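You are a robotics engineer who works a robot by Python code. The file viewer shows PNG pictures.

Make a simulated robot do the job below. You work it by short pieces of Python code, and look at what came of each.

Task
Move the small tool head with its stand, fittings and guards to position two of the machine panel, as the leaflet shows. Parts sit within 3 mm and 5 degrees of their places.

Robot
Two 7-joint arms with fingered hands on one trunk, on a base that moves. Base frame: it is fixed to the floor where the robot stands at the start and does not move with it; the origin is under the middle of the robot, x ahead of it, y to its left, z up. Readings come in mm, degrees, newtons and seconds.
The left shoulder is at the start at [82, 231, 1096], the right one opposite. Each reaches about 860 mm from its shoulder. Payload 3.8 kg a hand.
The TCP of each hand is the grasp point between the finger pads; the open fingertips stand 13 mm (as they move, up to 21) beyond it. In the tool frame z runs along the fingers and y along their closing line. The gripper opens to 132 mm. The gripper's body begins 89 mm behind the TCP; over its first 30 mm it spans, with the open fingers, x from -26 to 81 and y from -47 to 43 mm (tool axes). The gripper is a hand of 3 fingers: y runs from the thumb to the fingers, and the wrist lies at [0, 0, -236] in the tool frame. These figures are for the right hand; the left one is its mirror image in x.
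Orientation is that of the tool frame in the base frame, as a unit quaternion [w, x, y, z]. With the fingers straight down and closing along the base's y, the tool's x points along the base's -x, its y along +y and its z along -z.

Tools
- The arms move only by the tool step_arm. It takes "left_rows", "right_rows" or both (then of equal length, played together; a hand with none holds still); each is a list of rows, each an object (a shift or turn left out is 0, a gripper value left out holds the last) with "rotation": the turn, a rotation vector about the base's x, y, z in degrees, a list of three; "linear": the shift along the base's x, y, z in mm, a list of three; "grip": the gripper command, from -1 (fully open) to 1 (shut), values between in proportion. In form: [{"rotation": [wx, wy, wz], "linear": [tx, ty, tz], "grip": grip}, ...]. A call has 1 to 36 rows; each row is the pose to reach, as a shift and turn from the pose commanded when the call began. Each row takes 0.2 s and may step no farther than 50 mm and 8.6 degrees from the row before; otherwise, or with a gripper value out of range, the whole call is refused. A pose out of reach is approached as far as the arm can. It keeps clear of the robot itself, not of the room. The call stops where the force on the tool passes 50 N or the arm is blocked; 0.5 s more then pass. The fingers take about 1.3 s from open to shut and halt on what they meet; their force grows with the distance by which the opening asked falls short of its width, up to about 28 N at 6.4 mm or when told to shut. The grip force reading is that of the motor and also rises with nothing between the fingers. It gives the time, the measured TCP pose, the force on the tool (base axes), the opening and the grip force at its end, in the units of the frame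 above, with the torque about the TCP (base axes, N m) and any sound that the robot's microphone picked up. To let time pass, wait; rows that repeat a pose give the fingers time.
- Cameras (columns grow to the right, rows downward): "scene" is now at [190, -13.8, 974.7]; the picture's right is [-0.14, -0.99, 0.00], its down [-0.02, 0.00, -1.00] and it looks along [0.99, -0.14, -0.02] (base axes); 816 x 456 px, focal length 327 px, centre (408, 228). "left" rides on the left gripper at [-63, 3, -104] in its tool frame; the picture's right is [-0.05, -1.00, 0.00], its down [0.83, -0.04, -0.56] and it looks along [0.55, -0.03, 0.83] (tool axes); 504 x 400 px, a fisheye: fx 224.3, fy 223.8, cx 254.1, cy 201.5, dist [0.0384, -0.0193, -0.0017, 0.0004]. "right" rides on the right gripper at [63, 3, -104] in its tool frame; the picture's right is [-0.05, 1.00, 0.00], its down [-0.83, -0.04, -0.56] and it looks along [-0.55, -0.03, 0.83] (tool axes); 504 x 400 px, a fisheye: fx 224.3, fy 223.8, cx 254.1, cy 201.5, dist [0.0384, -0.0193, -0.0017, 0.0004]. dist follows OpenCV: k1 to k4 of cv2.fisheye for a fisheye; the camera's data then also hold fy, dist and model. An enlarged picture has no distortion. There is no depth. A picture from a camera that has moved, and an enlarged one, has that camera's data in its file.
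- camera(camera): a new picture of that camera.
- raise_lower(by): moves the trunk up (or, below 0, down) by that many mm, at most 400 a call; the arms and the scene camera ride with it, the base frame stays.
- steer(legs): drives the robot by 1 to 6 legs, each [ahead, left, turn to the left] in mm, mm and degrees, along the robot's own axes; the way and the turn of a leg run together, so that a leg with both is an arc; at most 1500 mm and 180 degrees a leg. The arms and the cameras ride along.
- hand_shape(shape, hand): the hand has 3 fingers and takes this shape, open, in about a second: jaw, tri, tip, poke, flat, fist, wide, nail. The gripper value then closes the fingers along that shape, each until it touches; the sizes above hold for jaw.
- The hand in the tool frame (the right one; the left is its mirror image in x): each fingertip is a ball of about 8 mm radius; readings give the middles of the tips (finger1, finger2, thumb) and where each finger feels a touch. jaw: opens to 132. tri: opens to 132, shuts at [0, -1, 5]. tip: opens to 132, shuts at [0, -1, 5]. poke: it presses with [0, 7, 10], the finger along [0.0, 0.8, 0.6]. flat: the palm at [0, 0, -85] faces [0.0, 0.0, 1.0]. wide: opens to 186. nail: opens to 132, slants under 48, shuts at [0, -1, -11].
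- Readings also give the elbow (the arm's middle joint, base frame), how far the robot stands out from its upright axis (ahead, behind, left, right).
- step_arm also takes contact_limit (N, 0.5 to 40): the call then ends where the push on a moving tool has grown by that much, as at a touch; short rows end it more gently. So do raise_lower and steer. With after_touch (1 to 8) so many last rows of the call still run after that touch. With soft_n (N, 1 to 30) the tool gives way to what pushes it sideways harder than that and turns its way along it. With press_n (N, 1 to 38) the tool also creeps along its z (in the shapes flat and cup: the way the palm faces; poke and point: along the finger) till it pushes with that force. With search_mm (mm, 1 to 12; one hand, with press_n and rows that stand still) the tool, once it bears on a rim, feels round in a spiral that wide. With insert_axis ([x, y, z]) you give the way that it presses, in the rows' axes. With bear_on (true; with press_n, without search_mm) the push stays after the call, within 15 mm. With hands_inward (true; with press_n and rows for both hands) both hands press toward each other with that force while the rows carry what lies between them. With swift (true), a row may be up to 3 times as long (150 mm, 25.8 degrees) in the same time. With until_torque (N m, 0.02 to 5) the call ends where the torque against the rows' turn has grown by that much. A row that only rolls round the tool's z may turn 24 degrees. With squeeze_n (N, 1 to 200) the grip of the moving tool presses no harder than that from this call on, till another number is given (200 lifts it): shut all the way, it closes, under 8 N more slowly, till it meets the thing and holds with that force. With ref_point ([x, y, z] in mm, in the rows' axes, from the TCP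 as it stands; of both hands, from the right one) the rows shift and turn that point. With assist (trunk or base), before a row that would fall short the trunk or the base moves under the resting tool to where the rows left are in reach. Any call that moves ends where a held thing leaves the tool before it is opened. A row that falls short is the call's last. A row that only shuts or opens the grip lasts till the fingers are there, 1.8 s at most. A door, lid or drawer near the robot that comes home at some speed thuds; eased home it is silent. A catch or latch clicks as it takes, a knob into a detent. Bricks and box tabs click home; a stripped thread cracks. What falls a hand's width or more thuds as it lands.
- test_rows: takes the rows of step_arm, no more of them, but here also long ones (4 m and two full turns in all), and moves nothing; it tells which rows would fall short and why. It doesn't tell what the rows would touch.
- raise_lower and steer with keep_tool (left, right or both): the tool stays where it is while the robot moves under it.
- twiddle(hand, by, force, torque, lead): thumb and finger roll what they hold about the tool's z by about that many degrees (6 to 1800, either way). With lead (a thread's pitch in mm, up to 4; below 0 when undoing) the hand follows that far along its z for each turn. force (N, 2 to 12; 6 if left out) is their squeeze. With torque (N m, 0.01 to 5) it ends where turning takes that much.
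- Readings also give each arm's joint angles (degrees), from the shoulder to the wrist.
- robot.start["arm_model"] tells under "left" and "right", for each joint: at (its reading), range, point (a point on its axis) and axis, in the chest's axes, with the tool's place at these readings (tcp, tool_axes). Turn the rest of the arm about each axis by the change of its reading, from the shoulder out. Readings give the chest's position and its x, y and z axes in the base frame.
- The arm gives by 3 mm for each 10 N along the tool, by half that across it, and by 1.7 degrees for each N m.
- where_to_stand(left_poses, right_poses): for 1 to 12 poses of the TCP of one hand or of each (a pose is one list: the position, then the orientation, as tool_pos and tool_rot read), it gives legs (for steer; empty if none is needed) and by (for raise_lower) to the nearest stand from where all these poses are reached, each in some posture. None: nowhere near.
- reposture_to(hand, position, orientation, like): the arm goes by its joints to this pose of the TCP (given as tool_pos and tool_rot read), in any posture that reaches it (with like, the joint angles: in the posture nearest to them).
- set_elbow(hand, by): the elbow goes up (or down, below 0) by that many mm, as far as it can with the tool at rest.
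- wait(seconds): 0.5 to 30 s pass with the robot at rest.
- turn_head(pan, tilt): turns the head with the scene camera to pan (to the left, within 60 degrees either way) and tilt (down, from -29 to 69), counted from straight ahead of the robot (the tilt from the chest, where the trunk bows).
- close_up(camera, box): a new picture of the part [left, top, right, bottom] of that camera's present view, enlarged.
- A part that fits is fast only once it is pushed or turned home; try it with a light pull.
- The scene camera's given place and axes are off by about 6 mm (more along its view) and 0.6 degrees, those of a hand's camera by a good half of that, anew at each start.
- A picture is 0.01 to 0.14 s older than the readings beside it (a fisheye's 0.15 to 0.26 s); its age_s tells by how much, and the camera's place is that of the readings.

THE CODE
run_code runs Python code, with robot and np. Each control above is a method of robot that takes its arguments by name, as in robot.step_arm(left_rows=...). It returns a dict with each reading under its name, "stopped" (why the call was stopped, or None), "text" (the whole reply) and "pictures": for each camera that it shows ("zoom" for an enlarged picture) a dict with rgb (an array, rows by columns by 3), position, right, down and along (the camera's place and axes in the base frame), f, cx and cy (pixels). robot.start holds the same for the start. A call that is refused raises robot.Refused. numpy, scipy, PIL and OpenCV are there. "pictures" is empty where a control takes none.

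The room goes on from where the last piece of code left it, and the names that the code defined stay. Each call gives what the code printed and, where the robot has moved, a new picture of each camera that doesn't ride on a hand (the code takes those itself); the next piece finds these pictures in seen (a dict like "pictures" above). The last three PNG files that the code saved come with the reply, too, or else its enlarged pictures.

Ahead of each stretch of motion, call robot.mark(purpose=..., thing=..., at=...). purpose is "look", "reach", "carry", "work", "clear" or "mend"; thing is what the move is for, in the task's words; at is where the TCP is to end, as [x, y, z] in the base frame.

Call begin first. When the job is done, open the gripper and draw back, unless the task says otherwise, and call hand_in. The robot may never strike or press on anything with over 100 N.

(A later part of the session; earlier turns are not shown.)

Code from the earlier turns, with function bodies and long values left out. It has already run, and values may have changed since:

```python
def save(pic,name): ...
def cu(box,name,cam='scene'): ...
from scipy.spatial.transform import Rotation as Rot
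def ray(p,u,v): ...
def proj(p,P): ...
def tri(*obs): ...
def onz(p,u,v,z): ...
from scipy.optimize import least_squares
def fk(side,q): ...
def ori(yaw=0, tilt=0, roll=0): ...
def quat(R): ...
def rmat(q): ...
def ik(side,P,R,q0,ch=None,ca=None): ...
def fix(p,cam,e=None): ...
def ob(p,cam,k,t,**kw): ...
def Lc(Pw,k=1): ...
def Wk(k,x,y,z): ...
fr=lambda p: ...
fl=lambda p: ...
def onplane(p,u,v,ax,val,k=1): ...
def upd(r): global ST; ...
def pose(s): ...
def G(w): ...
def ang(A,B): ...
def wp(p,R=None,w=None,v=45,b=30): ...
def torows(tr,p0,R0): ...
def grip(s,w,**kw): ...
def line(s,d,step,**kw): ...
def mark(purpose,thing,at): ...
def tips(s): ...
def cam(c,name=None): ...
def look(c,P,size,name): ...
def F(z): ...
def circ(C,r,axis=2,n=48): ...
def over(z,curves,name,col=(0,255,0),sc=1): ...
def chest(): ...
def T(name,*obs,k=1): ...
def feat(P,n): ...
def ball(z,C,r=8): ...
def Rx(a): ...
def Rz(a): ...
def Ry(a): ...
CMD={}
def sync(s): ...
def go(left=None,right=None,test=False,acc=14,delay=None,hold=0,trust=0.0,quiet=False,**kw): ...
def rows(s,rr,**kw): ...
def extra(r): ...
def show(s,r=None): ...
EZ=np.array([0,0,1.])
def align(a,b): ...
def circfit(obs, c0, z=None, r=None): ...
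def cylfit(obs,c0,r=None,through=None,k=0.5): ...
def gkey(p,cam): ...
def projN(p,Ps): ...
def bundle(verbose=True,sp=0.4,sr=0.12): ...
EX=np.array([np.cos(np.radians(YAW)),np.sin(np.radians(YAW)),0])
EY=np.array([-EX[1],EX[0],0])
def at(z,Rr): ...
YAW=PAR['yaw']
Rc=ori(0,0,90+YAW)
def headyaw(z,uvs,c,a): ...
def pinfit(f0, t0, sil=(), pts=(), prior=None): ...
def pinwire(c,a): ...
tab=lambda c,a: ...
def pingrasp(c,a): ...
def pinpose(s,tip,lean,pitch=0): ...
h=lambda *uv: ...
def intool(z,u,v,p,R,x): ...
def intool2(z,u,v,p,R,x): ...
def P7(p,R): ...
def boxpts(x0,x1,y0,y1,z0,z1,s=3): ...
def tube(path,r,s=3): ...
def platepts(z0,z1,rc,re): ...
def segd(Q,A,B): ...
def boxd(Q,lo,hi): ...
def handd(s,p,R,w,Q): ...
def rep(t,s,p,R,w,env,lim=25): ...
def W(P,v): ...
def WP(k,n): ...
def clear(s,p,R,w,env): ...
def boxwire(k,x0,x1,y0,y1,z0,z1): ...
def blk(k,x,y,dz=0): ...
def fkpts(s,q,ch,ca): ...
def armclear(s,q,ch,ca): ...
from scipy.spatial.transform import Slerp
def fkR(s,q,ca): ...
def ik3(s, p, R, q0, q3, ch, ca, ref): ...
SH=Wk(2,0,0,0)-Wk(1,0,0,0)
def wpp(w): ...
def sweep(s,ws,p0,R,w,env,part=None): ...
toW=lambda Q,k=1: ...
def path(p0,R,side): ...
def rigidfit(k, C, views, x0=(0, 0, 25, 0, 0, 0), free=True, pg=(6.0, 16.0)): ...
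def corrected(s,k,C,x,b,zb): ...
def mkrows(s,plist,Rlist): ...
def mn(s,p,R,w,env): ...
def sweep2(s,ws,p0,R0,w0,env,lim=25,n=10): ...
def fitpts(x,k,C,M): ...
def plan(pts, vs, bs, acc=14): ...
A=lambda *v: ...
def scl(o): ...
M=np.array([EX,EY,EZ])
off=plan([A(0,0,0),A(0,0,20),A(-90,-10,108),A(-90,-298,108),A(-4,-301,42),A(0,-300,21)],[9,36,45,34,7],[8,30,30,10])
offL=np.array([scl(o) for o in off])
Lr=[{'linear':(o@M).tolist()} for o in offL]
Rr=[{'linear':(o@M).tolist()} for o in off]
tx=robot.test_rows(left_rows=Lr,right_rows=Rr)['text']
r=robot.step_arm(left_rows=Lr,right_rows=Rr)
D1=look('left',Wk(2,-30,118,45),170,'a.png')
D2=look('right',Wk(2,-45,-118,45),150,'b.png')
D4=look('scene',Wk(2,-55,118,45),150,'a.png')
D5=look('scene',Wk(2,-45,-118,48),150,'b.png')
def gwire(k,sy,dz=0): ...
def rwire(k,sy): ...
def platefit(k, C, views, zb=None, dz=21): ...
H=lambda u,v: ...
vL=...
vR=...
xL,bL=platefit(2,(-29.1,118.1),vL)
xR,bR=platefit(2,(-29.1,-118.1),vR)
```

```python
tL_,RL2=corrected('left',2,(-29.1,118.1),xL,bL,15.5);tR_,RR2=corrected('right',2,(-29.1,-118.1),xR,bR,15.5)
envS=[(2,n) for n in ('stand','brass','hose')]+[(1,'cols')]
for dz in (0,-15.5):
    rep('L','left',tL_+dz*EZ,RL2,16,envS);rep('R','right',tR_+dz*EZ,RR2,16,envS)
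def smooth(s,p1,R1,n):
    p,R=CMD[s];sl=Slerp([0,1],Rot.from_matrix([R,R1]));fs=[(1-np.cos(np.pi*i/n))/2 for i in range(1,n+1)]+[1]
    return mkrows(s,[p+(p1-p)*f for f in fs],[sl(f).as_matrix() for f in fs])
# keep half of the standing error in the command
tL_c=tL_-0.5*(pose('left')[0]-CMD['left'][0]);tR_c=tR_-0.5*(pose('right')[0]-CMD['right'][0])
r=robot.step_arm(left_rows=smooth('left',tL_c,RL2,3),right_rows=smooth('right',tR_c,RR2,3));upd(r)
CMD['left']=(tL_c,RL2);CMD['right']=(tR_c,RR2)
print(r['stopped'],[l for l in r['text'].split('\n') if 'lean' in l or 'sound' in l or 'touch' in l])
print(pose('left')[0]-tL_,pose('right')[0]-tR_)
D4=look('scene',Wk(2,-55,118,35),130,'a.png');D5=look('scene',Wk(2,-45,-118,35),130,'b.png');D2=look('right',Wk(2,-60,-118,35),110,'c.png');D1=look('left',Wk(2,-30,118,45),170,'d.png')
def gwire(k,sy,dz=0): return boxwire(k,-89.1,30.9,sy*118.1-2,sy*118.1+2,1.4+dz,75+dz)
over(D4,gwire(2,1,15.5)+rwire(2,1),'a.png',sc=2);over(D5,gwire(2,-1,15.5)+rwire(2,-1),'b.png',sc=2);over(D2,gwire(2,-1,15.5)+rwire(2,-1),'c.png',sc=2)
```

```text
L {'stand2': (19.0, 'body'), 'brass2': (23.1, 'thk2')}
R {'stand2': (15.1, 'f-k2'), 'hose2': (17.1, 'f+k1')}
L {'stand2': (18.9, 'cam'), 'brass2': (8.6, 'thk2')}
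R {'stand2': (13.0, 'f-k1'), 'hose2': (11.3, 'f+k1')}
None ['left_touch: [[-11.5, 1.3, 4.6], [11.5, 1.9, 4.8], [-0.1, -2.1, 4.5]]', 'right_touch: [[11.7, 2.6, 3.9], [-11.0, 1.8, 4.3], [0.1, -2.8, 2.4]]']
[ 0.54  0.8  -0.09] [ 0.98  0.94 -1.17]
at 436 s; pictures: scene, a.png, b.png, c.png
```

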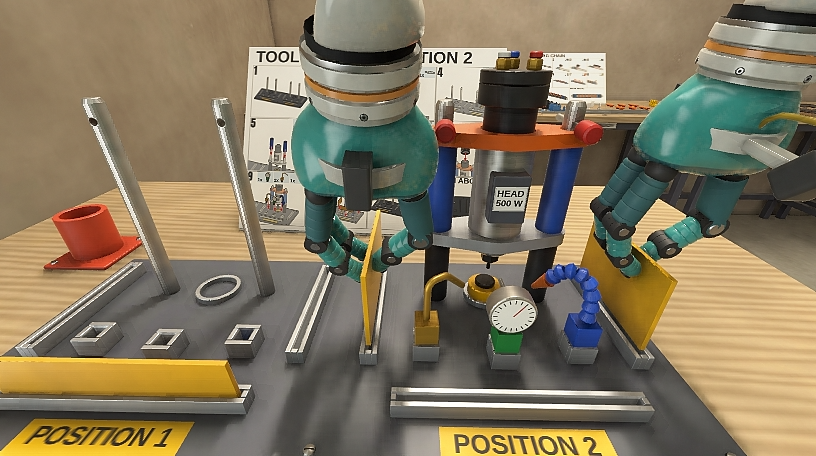

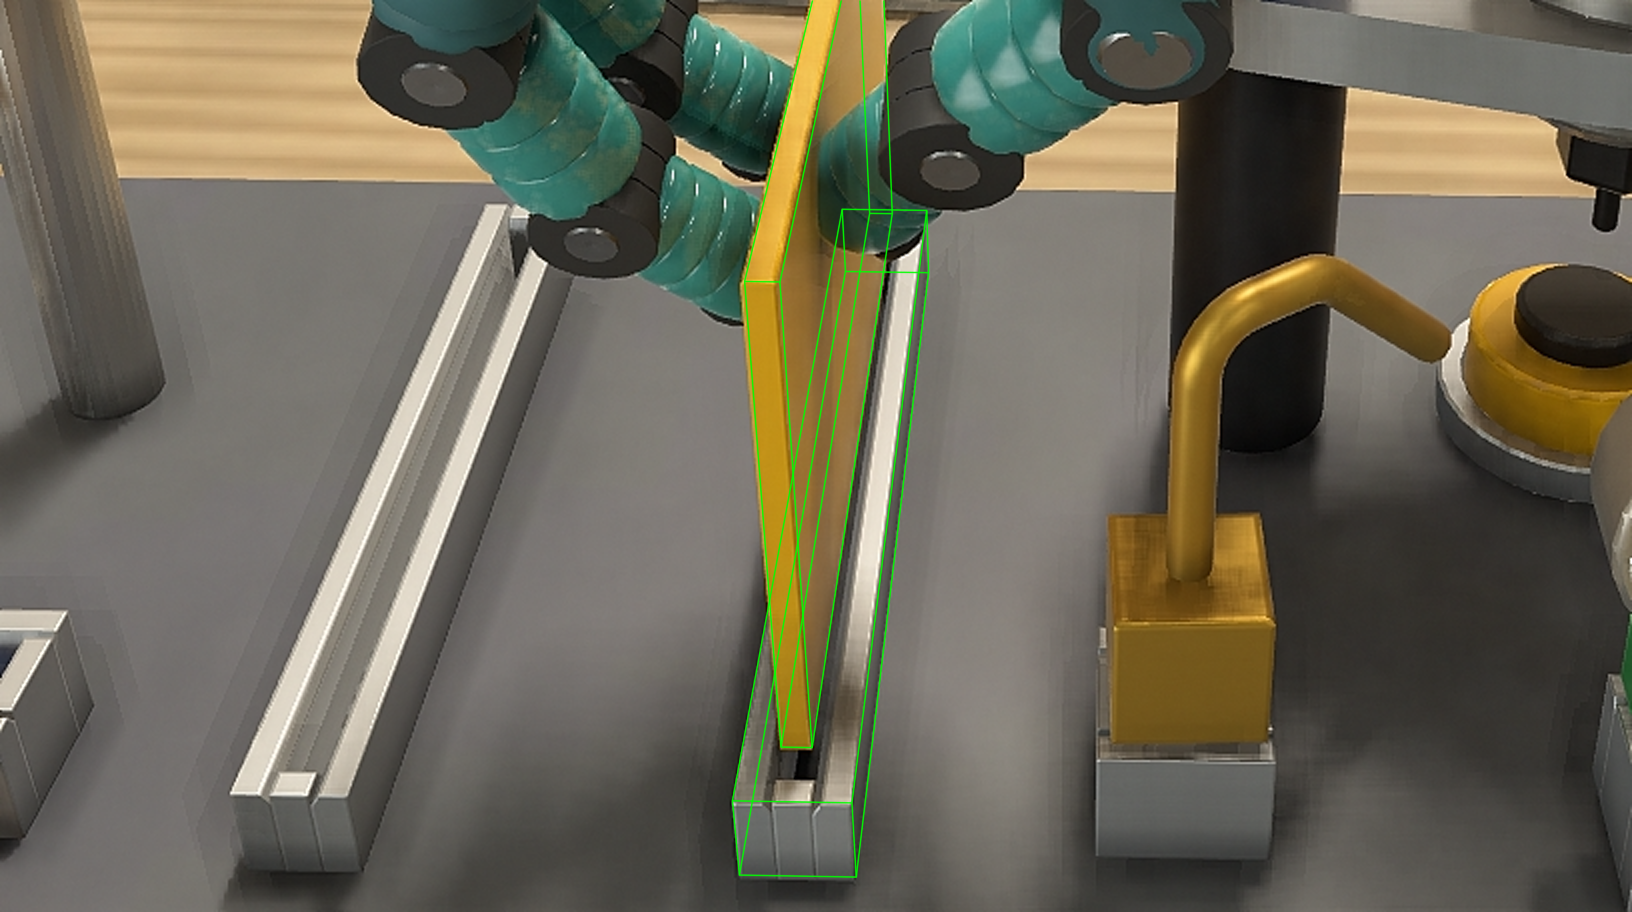

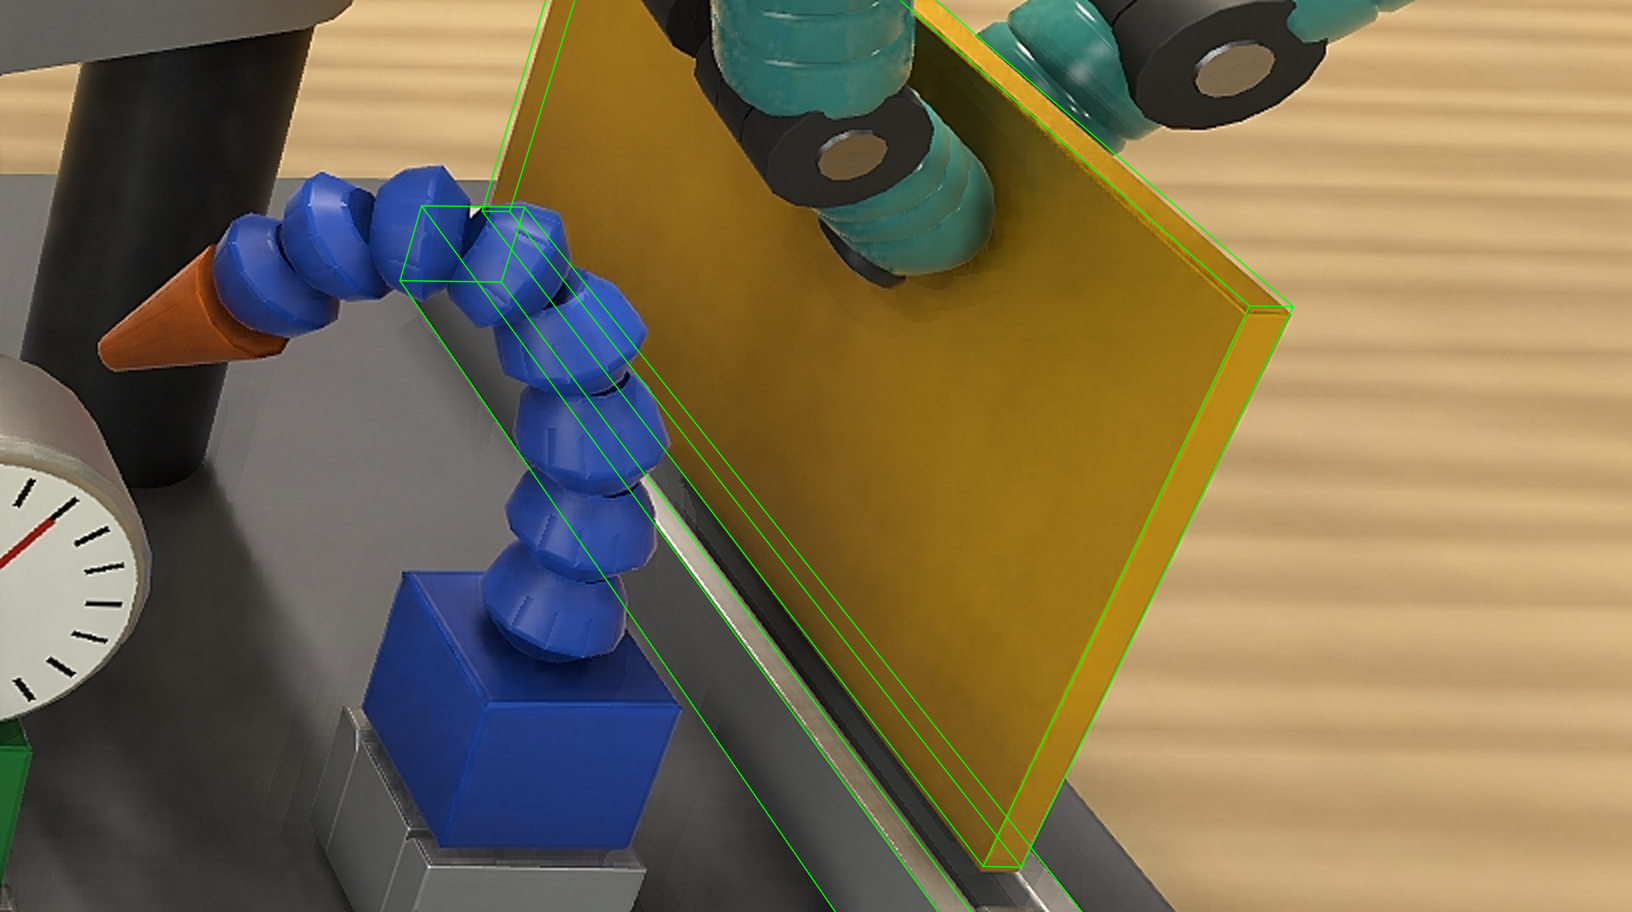

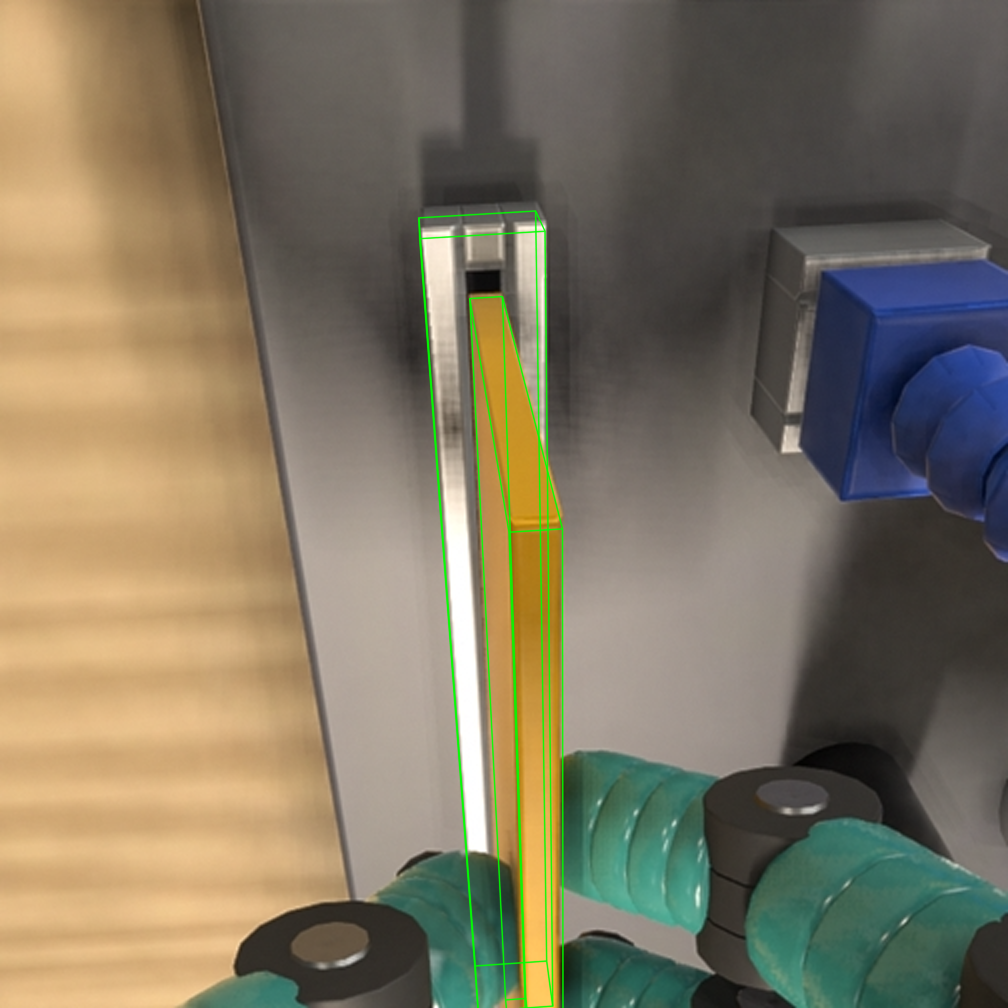

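```python
zs=[2,4.5,7.5,10.5,13,15,16.5,18,19]
Lr=[{'linear':list(map(float,-z*EZ))} for z in zs];Rr=[{'linear':list(map(float,-z*EZ-0.4*EX))} for z in zs]
pl0,pr0=pose('left')[0],pose('right')[0]
r=robot.step_arm(left_rows=Lr,right_rows=Rr,contact_limit=5);upd(r);sync('left');sync('right')
print(r['stopped'],[l for l in r['text'].split('\n') if 'lean' in l or 'sound' in l or 'touch' in l]);show('left');show('right')
print(pose('left')[0]-pl0,pose('right')[0]-pr0)
D4=look('scene',Wk(2,-55,118,35),130,'a.png');D5=look('scene',Wk(2,-45,-118,35),130,'b.png')
over(D4,gwire(2,1)+rwire(2,1),'a.png',sc=2);over(D5,gwire(2,-1)+rwire(2,-1),'b.png',sc=2)
```

```text
stopped in row 5 (left hand): the force on the tool changed by as much as was asked; the commanded pose now lies on the row's line, as far along as the tool got ['left_touch: [[-12.0, 1.4, 4.5], [10.8, 1.2, 5.9], [-0.2, -1.6, 3.9]]', 'right_touch: [[11.6, 2.5, 4.0], [-11.4, 0.7, 4.1], [0.5, -1.8, 2.8]]']
left t 437.0 pos [ 671.7 -112.9  888.5] L1 [ -50.08 -183.76   74.15] L2y 116.24 F [-0.5, -0.1, -0.9] T [0.02, -0.02, 0.01] w 1.2 gf 20.0 tips [[-12.3, 6.9, 5.0], [11.7, 7.4, 5.3], [-0.6, -8.1, 2.7]] q [85, 35, -76, 109, -120, 90, 0] chest [208.9, -143.7, 1175.6]
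right t 437.0 pos [ 676.3 -348.6  890.2] L1 [ -41.62 -419.35   75.85] L2y -119.35 F [0.4, 0.1, -0.9] T [0.0, 0.04, 0.02] w 2.1 gf 20.0 tips [[11.5, 7.5, 5.0], [-11.8, 6.7, 4.5], [0.2, -8.2, 2.9]] q [69, 64, -62, 113, 74, -81, -26] chest [208.9, -143.7, 1175.6]
[-0.3 -1.  -7.7] [-0.2 -0.9 -7.2]
at 437 s; pictures: scene, a.png, b.png
```

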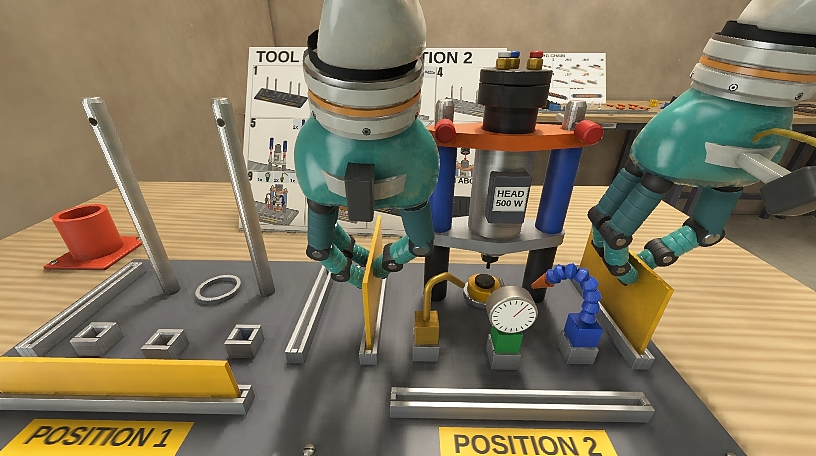

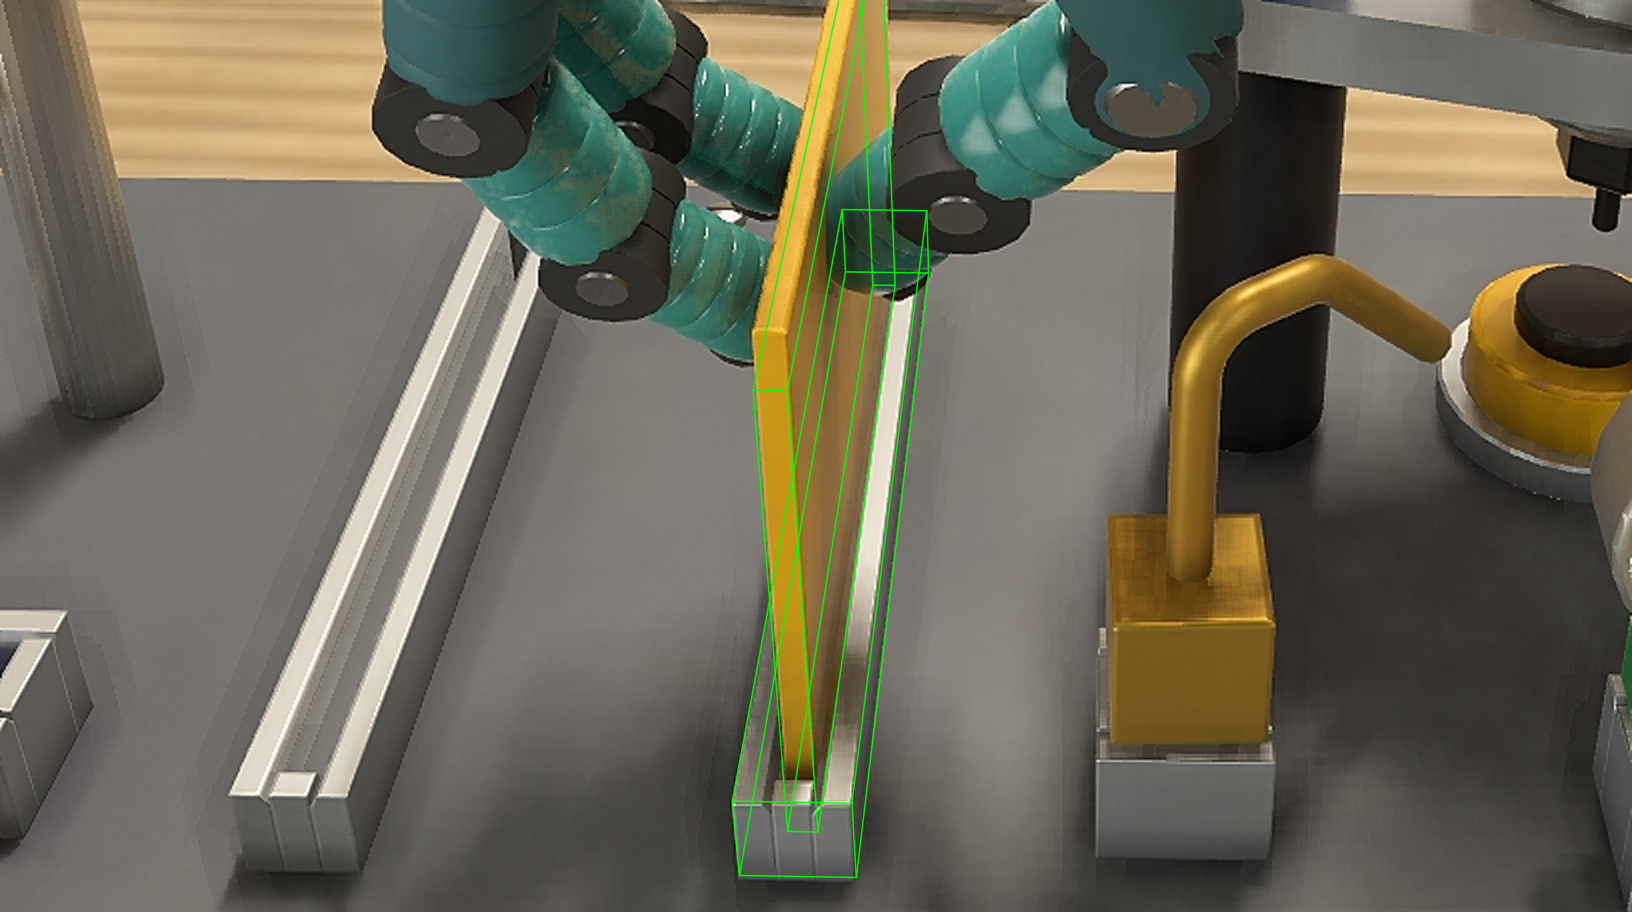

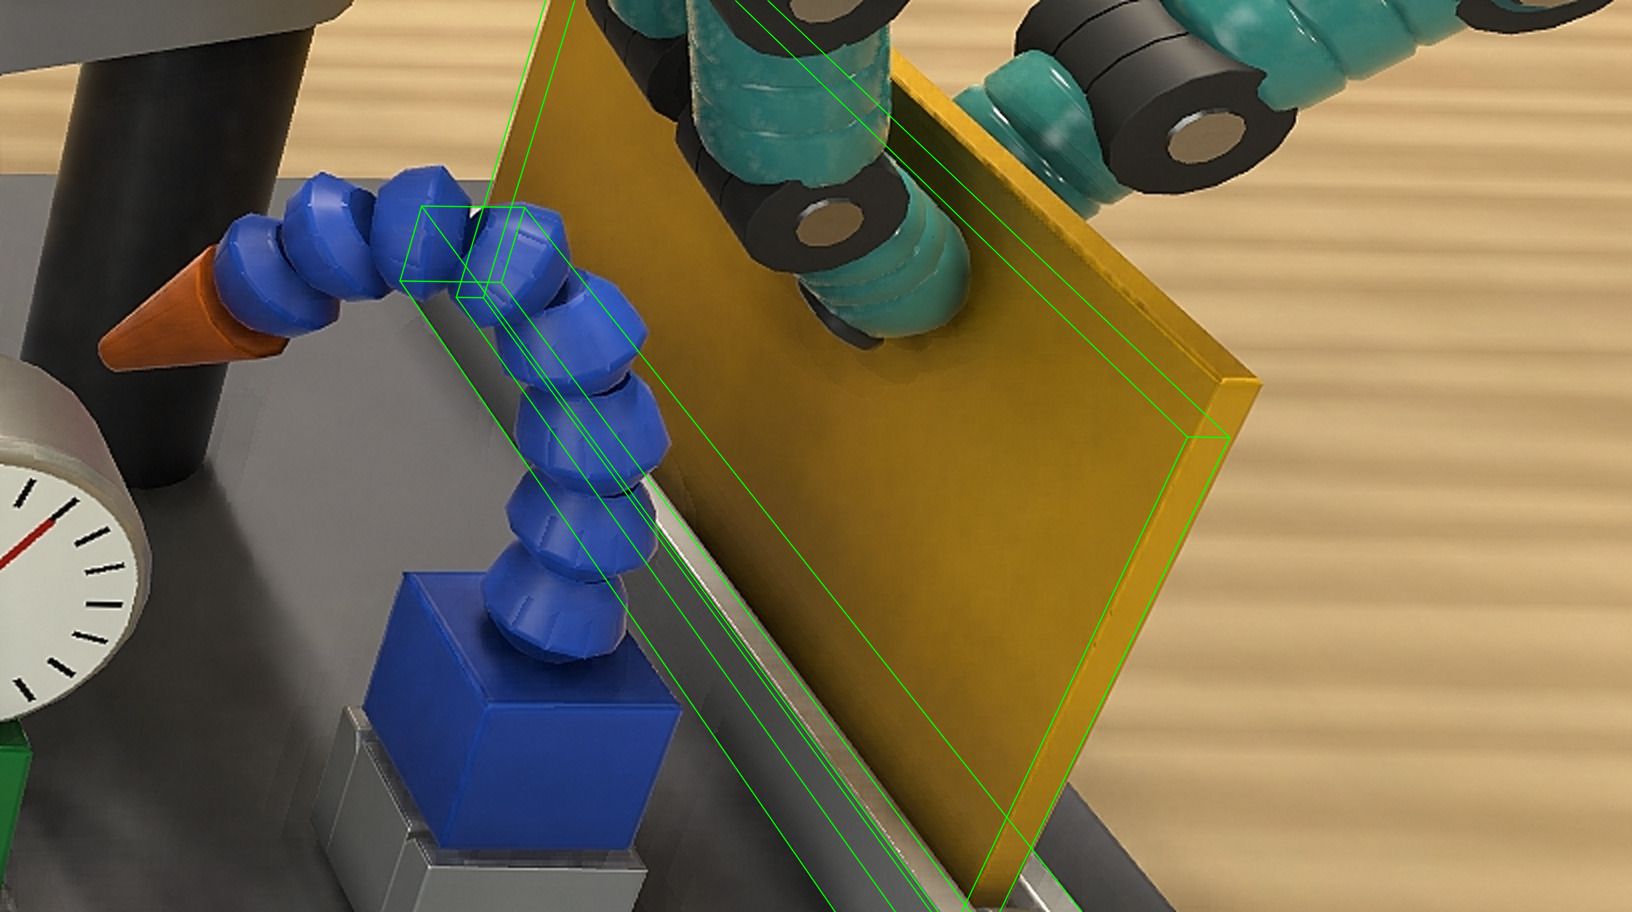

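```python
D1=look('left',Wk(2,-30,118,45),170,'a.png')
over(D1,gwire(2,1,8.3)+rwire(2,1)+rwire(1,-1),'a.png',sc=2)
D6=look('scene',Wk(2,-88,118,12),40,'b.png');D2=look('right',Wk(2,-88,-118,12),50,'c.png')
over(D6,gwire(2,1,8.3)+rwire(2,1),'b.png',sc=1)
```

```text
at 437 s; pictures: a.png, c.png, b.png
```

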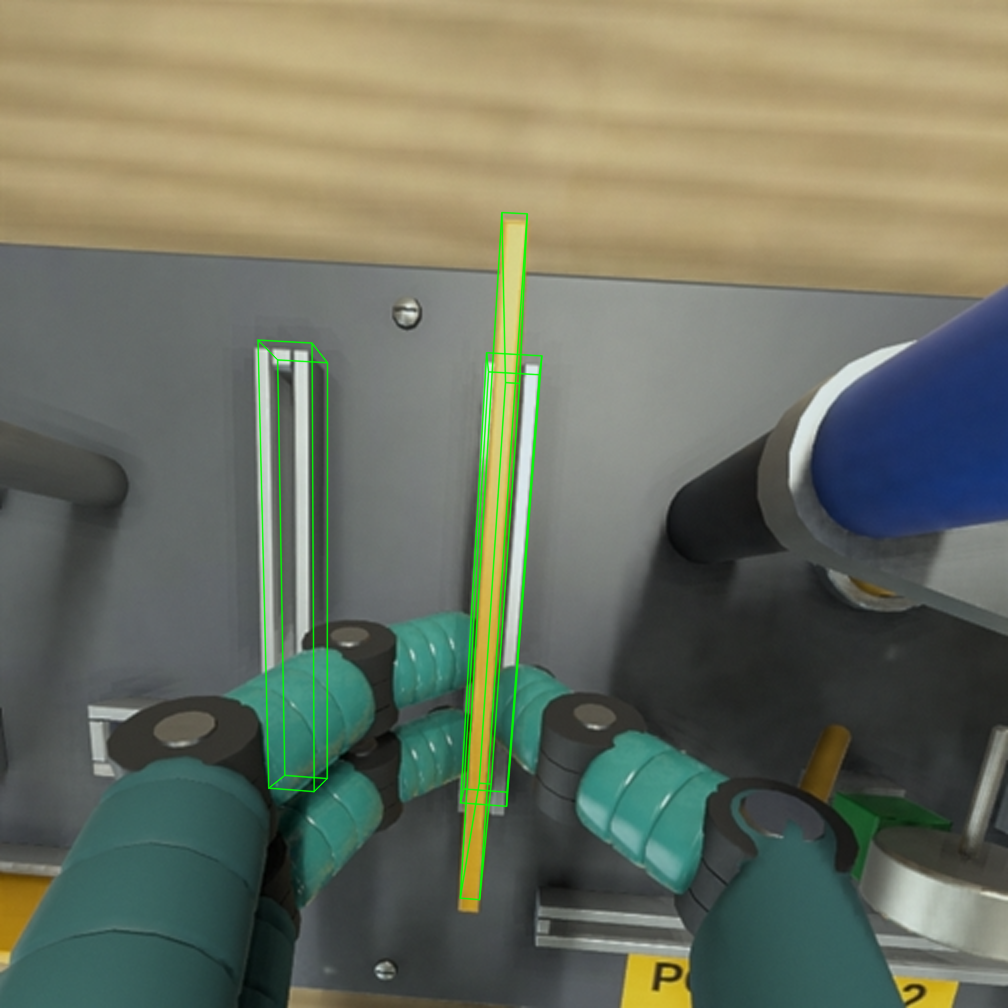

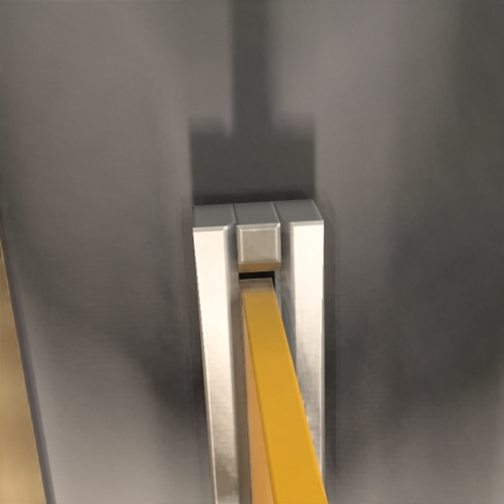

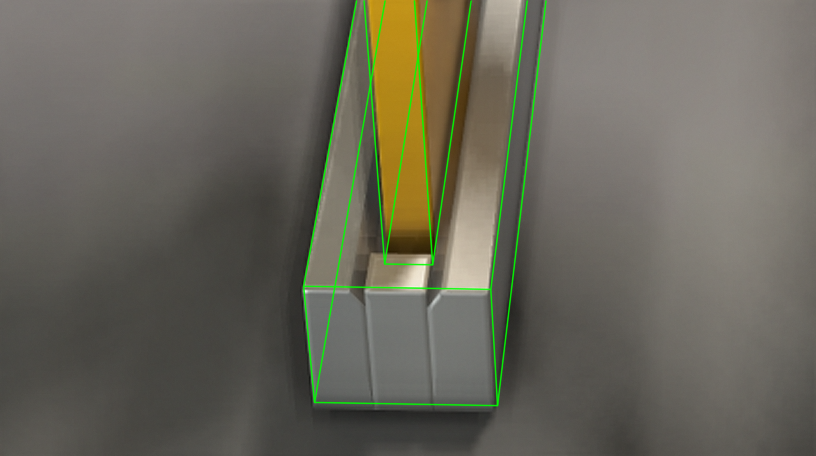

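```python
zs=[1.5,3.5,5.5,7.5,9,10.5,12]
Lr=[{'linear':list(map(float,-z*EZ-0.6*EX+0.2*EY))} for z in zs];Rr=[{'linear':list(map(float,-z*EZ+0.2*EY))} for z in zs]
pl0,pr0=pose('left')[0],pose('right')[0]
r=robot.step_arm(left_rows=Lr,right_rows=Rr,contact_limit=7);upd(r);sync('left');sync('right')
print(r['stopped'],[l for l in r['text'].split('\n') if 'lean' in l or 'sound' in l or 'touch' in l]);show('left');show('right')
print(pose('left')[0]-pl0,pose('right')[0]-pr0)
D4=look('scene',Wk(2,-55,118,45),150,'a.png');D5=look('scene',Wk(2,-45,-118,45),150,'b.png')
over(D4,gwire(2,1)+rwire(2,1),'a.png',sc=2);over(D5,gwire(2,-1)+rwire(2,-1),'b.png',sc=2)
```

```text
stopped in row 7 (right hand): the force on the tool changed by as much as was asked; the commanded pose now lies on the row's line, as far along as the tool got ['left_touch: [[-12.2, 1.9, 3.2], [11.3, 2.0, 5.2], [0.7, -2.2, 3.5]]', 'right_touch: [[11.9, 2.5, 3.7], [-11.0, 2.2, 4.0], [0.0, -1.8, 3.1]]']
left t 439.1 pos [ 670.9 -112.9  879.1] L1 [ -50.88 -183.77   64.75] L2y 116.23 F [0.8, 0.3, 1.4] T [0.01, 0.05, -0.02] w 1.3 gf 19.8 tips [[-12.3, 6.9, 5.0], [11.7, 7.4, 5.3], [-0.6, -8.1, 2.7]] q [84, 35, -77, 108, -122, 89, 0] chest [211.1, -144.3, 1174.9]
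right t 439.1 pos [ 675.9 -347.6  882.5] L1 [ -42.03 -418.36   68.15] L2y -118.36 F [-0.4, -0.3, 2.4] T [0.0, 0.01, 0.03] w 2.3 gf 19.7 tips [[11.5, 7.5, 5.0], [-11.8, 6.7, 4.5], [0.2, -8.2, 2.9]] q [69, 64, -62, 113, 73, -80, -26] chest [211.1, -144.3, 1174.9]
[-0.8  0.  -9.4] [-0.4  1.  -7.7]
at 439 s; pictures: scene, a.png, b.png
```

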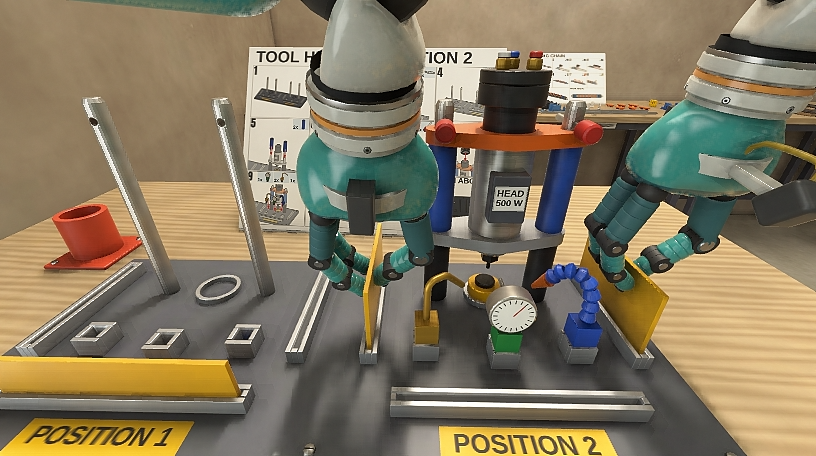

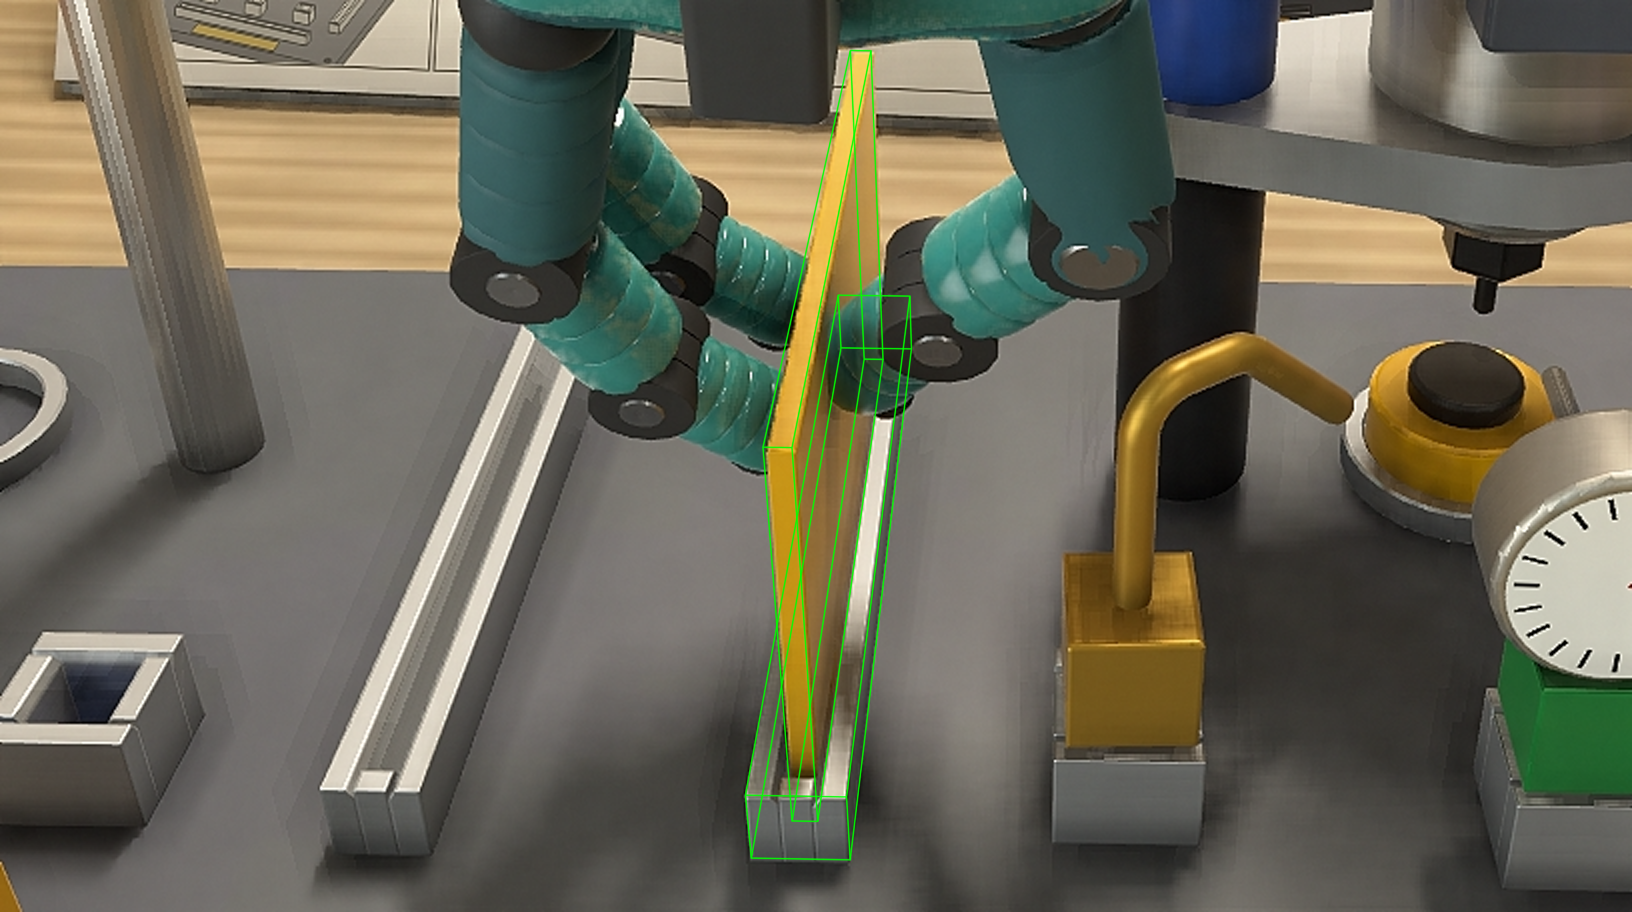

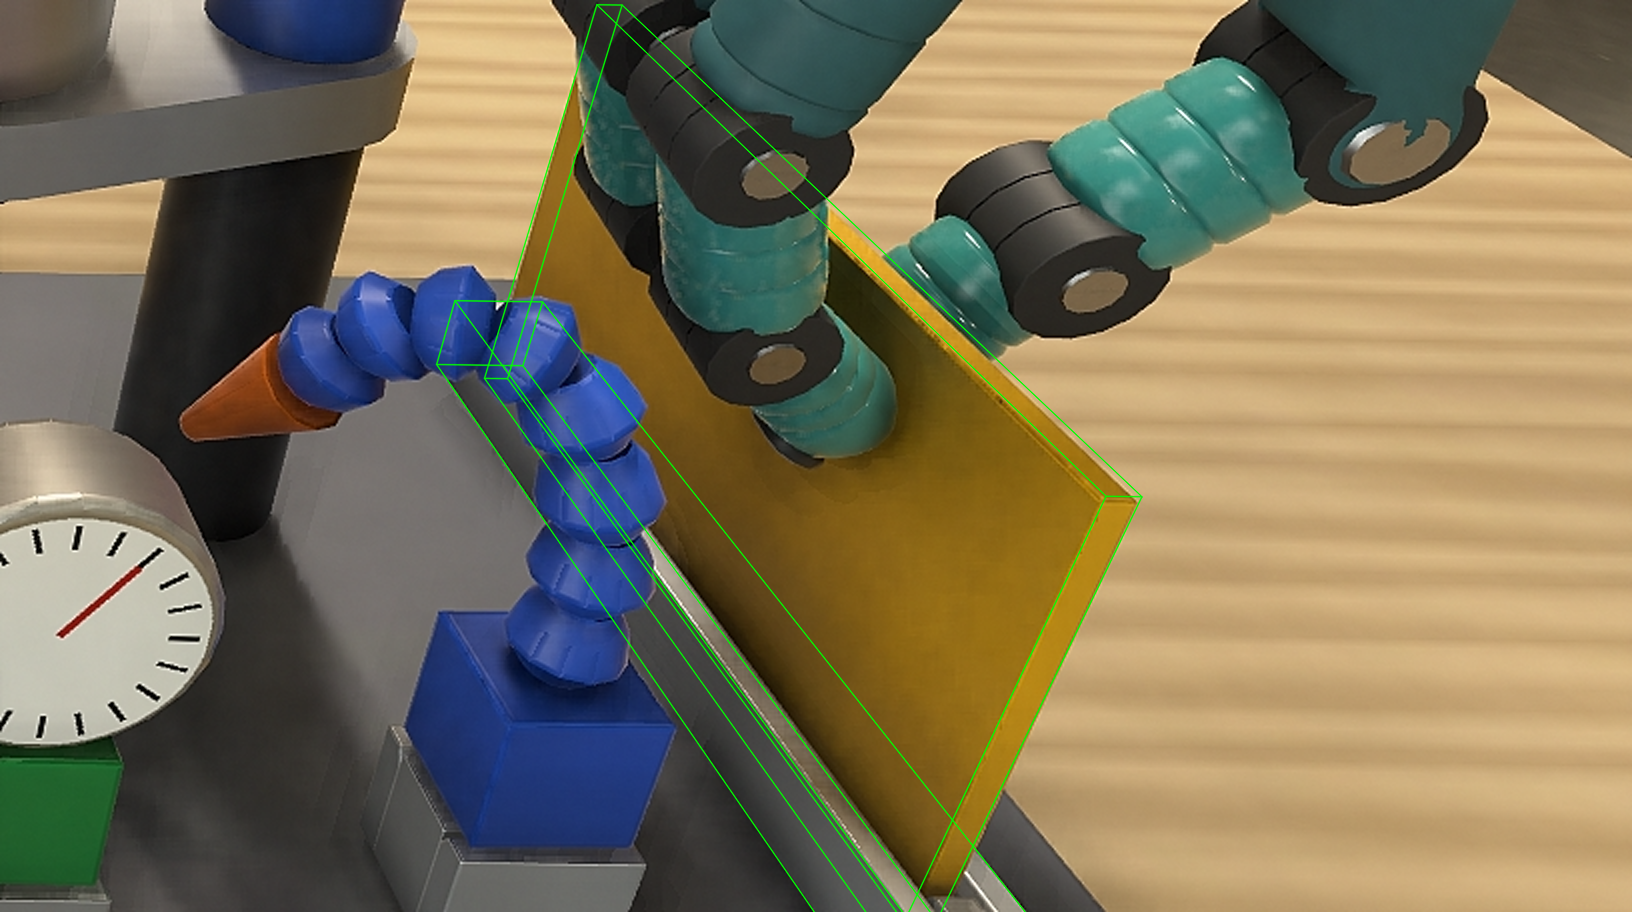

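```python
EG=[(2,n) for n in ('stand','brass','hose','dial','gL','gR')]
for y in (34,38,42,46):
    for z in (39,41):
        print(y,z,{k:v for k,v in clear('left',Wk(2,-135,y,z+4.7),Rc,14,EG).items() if v[0]<20})
pL,RL_=CMD['left'];pR,RR_=CMD['right']
gF=Wk(1,-135.3,38,40.5+4.7)
wL=[wp(pL+42*EZ-6*EX+2*EY,RL_,16,v=20,b=16),wp(Wk(1,-100,-75,125),Rz(40)@ori(YAW,10,0),18,v=45,b=50),wp(gF+48*EZ,Rc,18,v=40,b=10),wp(gF+32*EZ,Rc,18,v=12)]
wR=[wp(pR+42*EZ-4*EX-3*EY,RR_,16,v=20,b=16),wp(Wk(2,-95,-235,200),ori(YAW+15,10,0),60,v=40)]
env=[(1,'gF'),(1,'cols')]+EG
sweep2('left',wL,pL,RL_,16,env);sweep2('right',wR,pR,RR_,16,env)
go(left=wL,right=wR,test=True)
```

```text
34 39 {'brass2': (11.8, 'thk2'), 'dial2': (8.3, 'thk2')}
34 41 {'brass2': (12.4, 'thk2'), 'dial2': (9.2, 'thk2')}
38 39 {'brass2': (8.9, 'thk2'), 'dial2': (11.5, 'thk2')}
38 41 {'brass2': (9.4, 'thk2'), 'dial2': (12.0, 'thk1')}
42 39 {'brass2': (6.6, 'thk2'), 'dial2': (14.8, 'thk1')}
42 41 {'brass2': (7.1, 'thk2'), 'dial2': (14.9, 'thk1')}
46 39 {'brass2': (4.9, 'thk2'), 'dial2': (18.1, 'thk1')}
46 41 {'brass2': (5.7, 'thk2'), 'dial2': (18.2, 'thk1')}
left {'gF1': (18.4, 'f+tip', [-135.0, 338.0, 77.0]), 'stand2': (18.2, 'cam', [-51.0, 116.0, 65.0]), 'brass2': (6.9, 'thk2', [-51.0, 116.0, 65.0]), 'gL2': (4.1, 'f+tip', [-51.0, 116.0, 65.0])}
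right {'stand2': (12.0, 'f-k1', [-42.0, -118.0, 68.0]), 'hose2': (10.4, 'f+k1', [-42.0, -118.0, 68.0]), 'gR2': (4.7, 'f+tip', [-43.0, -119.0, 82.0])}
Traceback (most recent call last):
  File "code185", line 11, in <module>
    go(left=wL,right=wR,test=True)
    ~~^^^^^^^^^^^^^^^^^^^^^^^^^^^^
TypeError: plan() got an unexpected keyword argument 'start'
at 439 s; pictures: none, as the robot has not moved
```

```python
def plan3(s,ws,w0,acc=14):
    p,R=CMD[s];K=[(p,R,w0)]
    for x in ws: K.append((np.array(x['p'],float),K[-1][1] if x['R'] is None else x['R'],K[-1][2] if x['w'] is None else x['w']))
    Rm=K[0][1];X=np.array([np.r_[k[0],6*np.degrees(Rot.from_matrix(k[1]@Rm.T).as_rotvec()),0.01*(k[2] or 0)] for k in K])
    P=[X[0]];V=[ws[0]['v']]
    for i in range(1,len(X)):
        S=P[-1];B=X[i];v=ws[i-1]['v']
        if i<len(X)-1:
            A_,C=X[i-1],X[i+1];b=min(ws[i-1]['b'],np.linalg.norm(B-A_)/2,np.linalg.norm(C-B)/2);a=B+(A_-B)/np.linalg.norm(A_-B)*b;c=B+(C-B)/np.linalg.norm(C-B)*b
            for f in np.linspace(0,1,40)[1:]: P.append(S+(a-S)*f);V.append(v)
            for f in np.linspace(0,1,20)[1:]: P.append((1-f)**2*a+2*f*(1-f)*B+f*f*c);V.append(v*(1-f)+ws[i]['v']*f)
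        else:
            for f in np.linspace(0,1,40)[1:]: P.append(S+(B-S)*f);V.append(v)
    P=np.array(P);V=np.array(V,float);D=np.diff(P,axis=0);ds=np.maximum(np.linalg.norm(D[:,:3],axis=1),np.linalg.norm(D[:,3:6],axis=1))+1e-6;V[0]=2;V[-1]=2
    for i in range(1,len(V)): V[i]=min(V[i],np.sqrt(V[i-1]**2+2*acc*ds[i-1]))
    for i in range(len(V)-2,-1,-1): V[i]=min(V[i],np.sqrt(V[i+1]**2+2*acc*ds[i]))
    t=np.r_[0,np.cumsum(ds/((V[1:]+V[:-1])/2))];n=int(np.ceil(t[-1]));tt=np.linspace(0,t[-1],n+1)[1:]
    Q=np.array([np.interp(tt,t,P[:,j]) for j in range(7)]).T;out=[]
    for q in Q:
        d={'linear':(q[:3]-p).tolist(),'rotation':(q[3:6]/6).tolist()}
        if w0 is not None: d['grip']=float(G(q[6]*100))
        out.append(d)
    return out,K[-1][:2]
def go3(test=False,hold=0,w0={},kw={},**paths):
    rr={};end={}
    for s,ws in paths.items(): rr[s],end[s]=plan3(s,ws,w0.get(s))
    n=max(len(v) for v in rr.values())+hold
    args={s+'_rows':v+[v[-1]]*(n-len(v)) for s,v in rr.items()}
    tx=robot.test_rows(**args)['text']
    if test or not tx.startswith('every row'): print(n,tx[:500]);return None
    r=robot.step_arm(**args,**kw);upd(r)
    for s in paths:
        if r['stopped']: sync(s)
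        else: CMD[s]=end[s]
        show(s);print('   err',pose(s)[0]-CMD[s][0])
    print(r['stopped'],[l for l in r['text'].split('\n') if 'lean' in l or 'sound' in l or 'touch' in l]);return r
gF=Wk(1,-135.3,36,40.5+4.7)
wL=[wp(pL+42*EZ-6*EX+2*EY,RL_,16,v=20,b=16),wp(Wk(1,-100,-75,125),Rz(40)@ori(YAW,10,0),18,v=45,b=50),wp(gF+48*EZ,Rc,18,v=40,b=10),wp(gF+32*EZ,Rc,18,v=12)]
go3(left=wL,right=wR,test=True,w0={'left':16,'right':16})
rr,_=plan3('left',wL,16);print(np.round([x['linear']+x['rotation']+[x['grip']] for x in rr],1))
```

```text
18 every row is in reach
left fingertips at the last pose, as now bent (base frame): [[584.0, 121.0, 887.0], [584.0, 97.0, 887.0], [599.0, 109.0, 889.0]]
right fingertips at the last pose, as now bent (base frame): [[609.0, -460.0, 1007.0], [631.0, -454.0, 1012.0], [623.0, -472.0, 1011.0]]
[[ -1.2   0.4   8.5   0.    0.    0.    0.8]
 [ -3.8   1.4  27.   -0.    0.    0.    0.8]
 [ -9.   10.1  43.4  -0.5   0.6   2.9   0.8]
 [-15.7  27.3  46.3  -1.7   2.    9.3   0.8]
 [-23.   46.3  49.5  -2.9   3.5  16.3   0.7]
 [-30.3  65.4  52.8  -4.2   5.1  23.3   0.7]
 [-37.7  84.5  56.   -5.4   6.6  30.3   0.7]
 [-44.6 102.9  58.2  -6.7   8.   37.2   0.7]
 [-50.1 119.2  57.1  -8.1   9.   43.8   0.7]
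 [-54.5 133.6  53.4  -9.6   9.6  50.2   0.7]
 [-58.8 147.8  49.4 -11.1  10.2  56.5   0.7]
 [-63.  162.   45.3 -12.5  10.7  62.7   0.7]
 [-67.3 176.1  41.3 -14.   11.3  69.    0.7]
 [-71.6 190.3  37.2 -15.5  11.9  75.3   0.7]
 [-75.8 204.5  33.2 -17.   12.5  81.6   0.7]
 [-79.3 216.   29.9 -18.2  13.   86.7   0.7]
 [-80.8 221.1  20.5 -18.7  13.2  88.9   0.7]
 [-80.8 221.1  12.4 -18.7  13.2  88.9   0.7]]
at 439 s; pictures: scene
```

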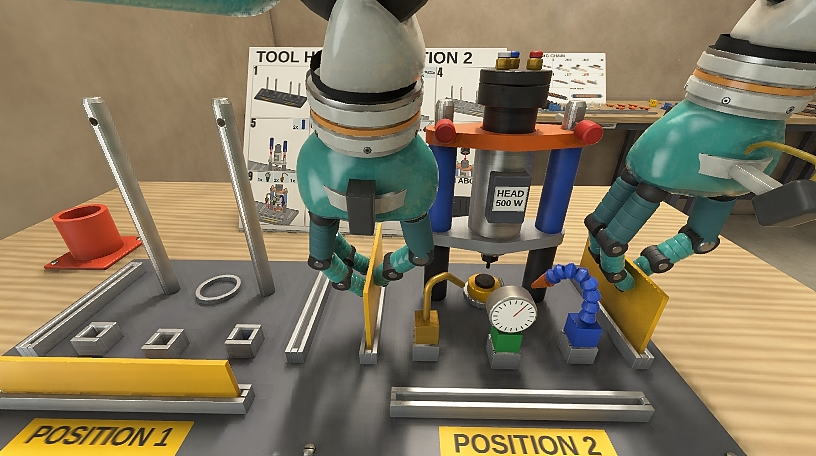

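```python
mark('clear','side guards',wR[-1]['p'])
r=robot.step_arm(left_rows=[{'grip':G(16)}]*2,right_rows=[{'grip':G(16)}]*2);upd(r);show('left');show('right')
mark('reach','front guard',gF)
r=go3(left=wL,right=wR,w0={'left':16,'right':16},hold=1)
D1=look('left',Wk(1,-135,30,45),150,'a.png');D3=look('scene',Wk(1,-135,0,40),230,'b.png')
def fwire(k,dz=0): return boxwire(k,-136.65,-132.65,-90,90,1.4+dz,50+dz)
def frail(k): return boxwire(k,-142.2,-127.1,-96,96,0,13.7)
over(D1,fwire(1)+frail(1),'a.png',sc=2);over(D3,fwire(1)+frail(1),'b.png',sc=2)
```

```text
left t 440.7 pos [ 671.3 -112.8  879. ] L1 [ -50.49 -183.67   64.65] L2y 116.33 F [-0.6, 0.1, -0.8] T [0.03, 0.0, 0.02] w 16.3 gf 0.1 tips [[-11.3, 16.2, 5.4], [12.3, 15.4, 4.2], [0.1, -17.4, 3.7]] q [84, 35, -77, 108, -122, 89, 0] chest [211.3, -144.3, 1175.1]
right t 440.7 pos [ 675.2 -347.1  882.6] L1 [ -42.74 -417.87   68.25] L2y -117.87 F [0.7, -0.3, 0.5] T [0.0, -0.02, 0.0] w 17.4 gf 0.0 tips [[13.1, 16.0, 4.7], [-11.8, 16.3, 6.1], [-1.1, -16.6, 3.5]] q [69, 64, -62, 113, 73, -80, -26] chest [211.3, -144.3, 1175.1]
left t 444.7 pos [590.7 108.7 891.2] L1 [-134.71   36.48   76.85] L2y 336.48 F [-0.4, 0.5, -0.8] T [-0.01, -0.01, 0.02] w 18.0 gf 0.0 tips [[-12.3, 17.4, 4.6], [12.1, 16.9, 5.0], [1.0, -17.8, 3.5]] q [62, 72, -55, 123, -99, 88, 62] chest [211.4, -144.3, 1175.1]
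   err [ 0.6   0.47 -0.35]
right t 444.7 pos [ 621.6 -462.3 1014.1] L1 [ -94.44 -533.94  199.75] L2y -233.94 F [0.6, -0.2, 0.2] T [0.02, 0.01, -0.01] w 59.5 gf 0.0 tips [[11.6, 37.8, 4.7], [-12.1, 37.9, 5.7], [0.2, -38.3, 3.6]] q [69, 92, -49, 123, 96, -84, -54] chest [211.4, -144.3, 1175.1]
   err [ 0.58  1.06 -0.25]
None []
at 445 s; pictures: scene, a.png, b.png
```

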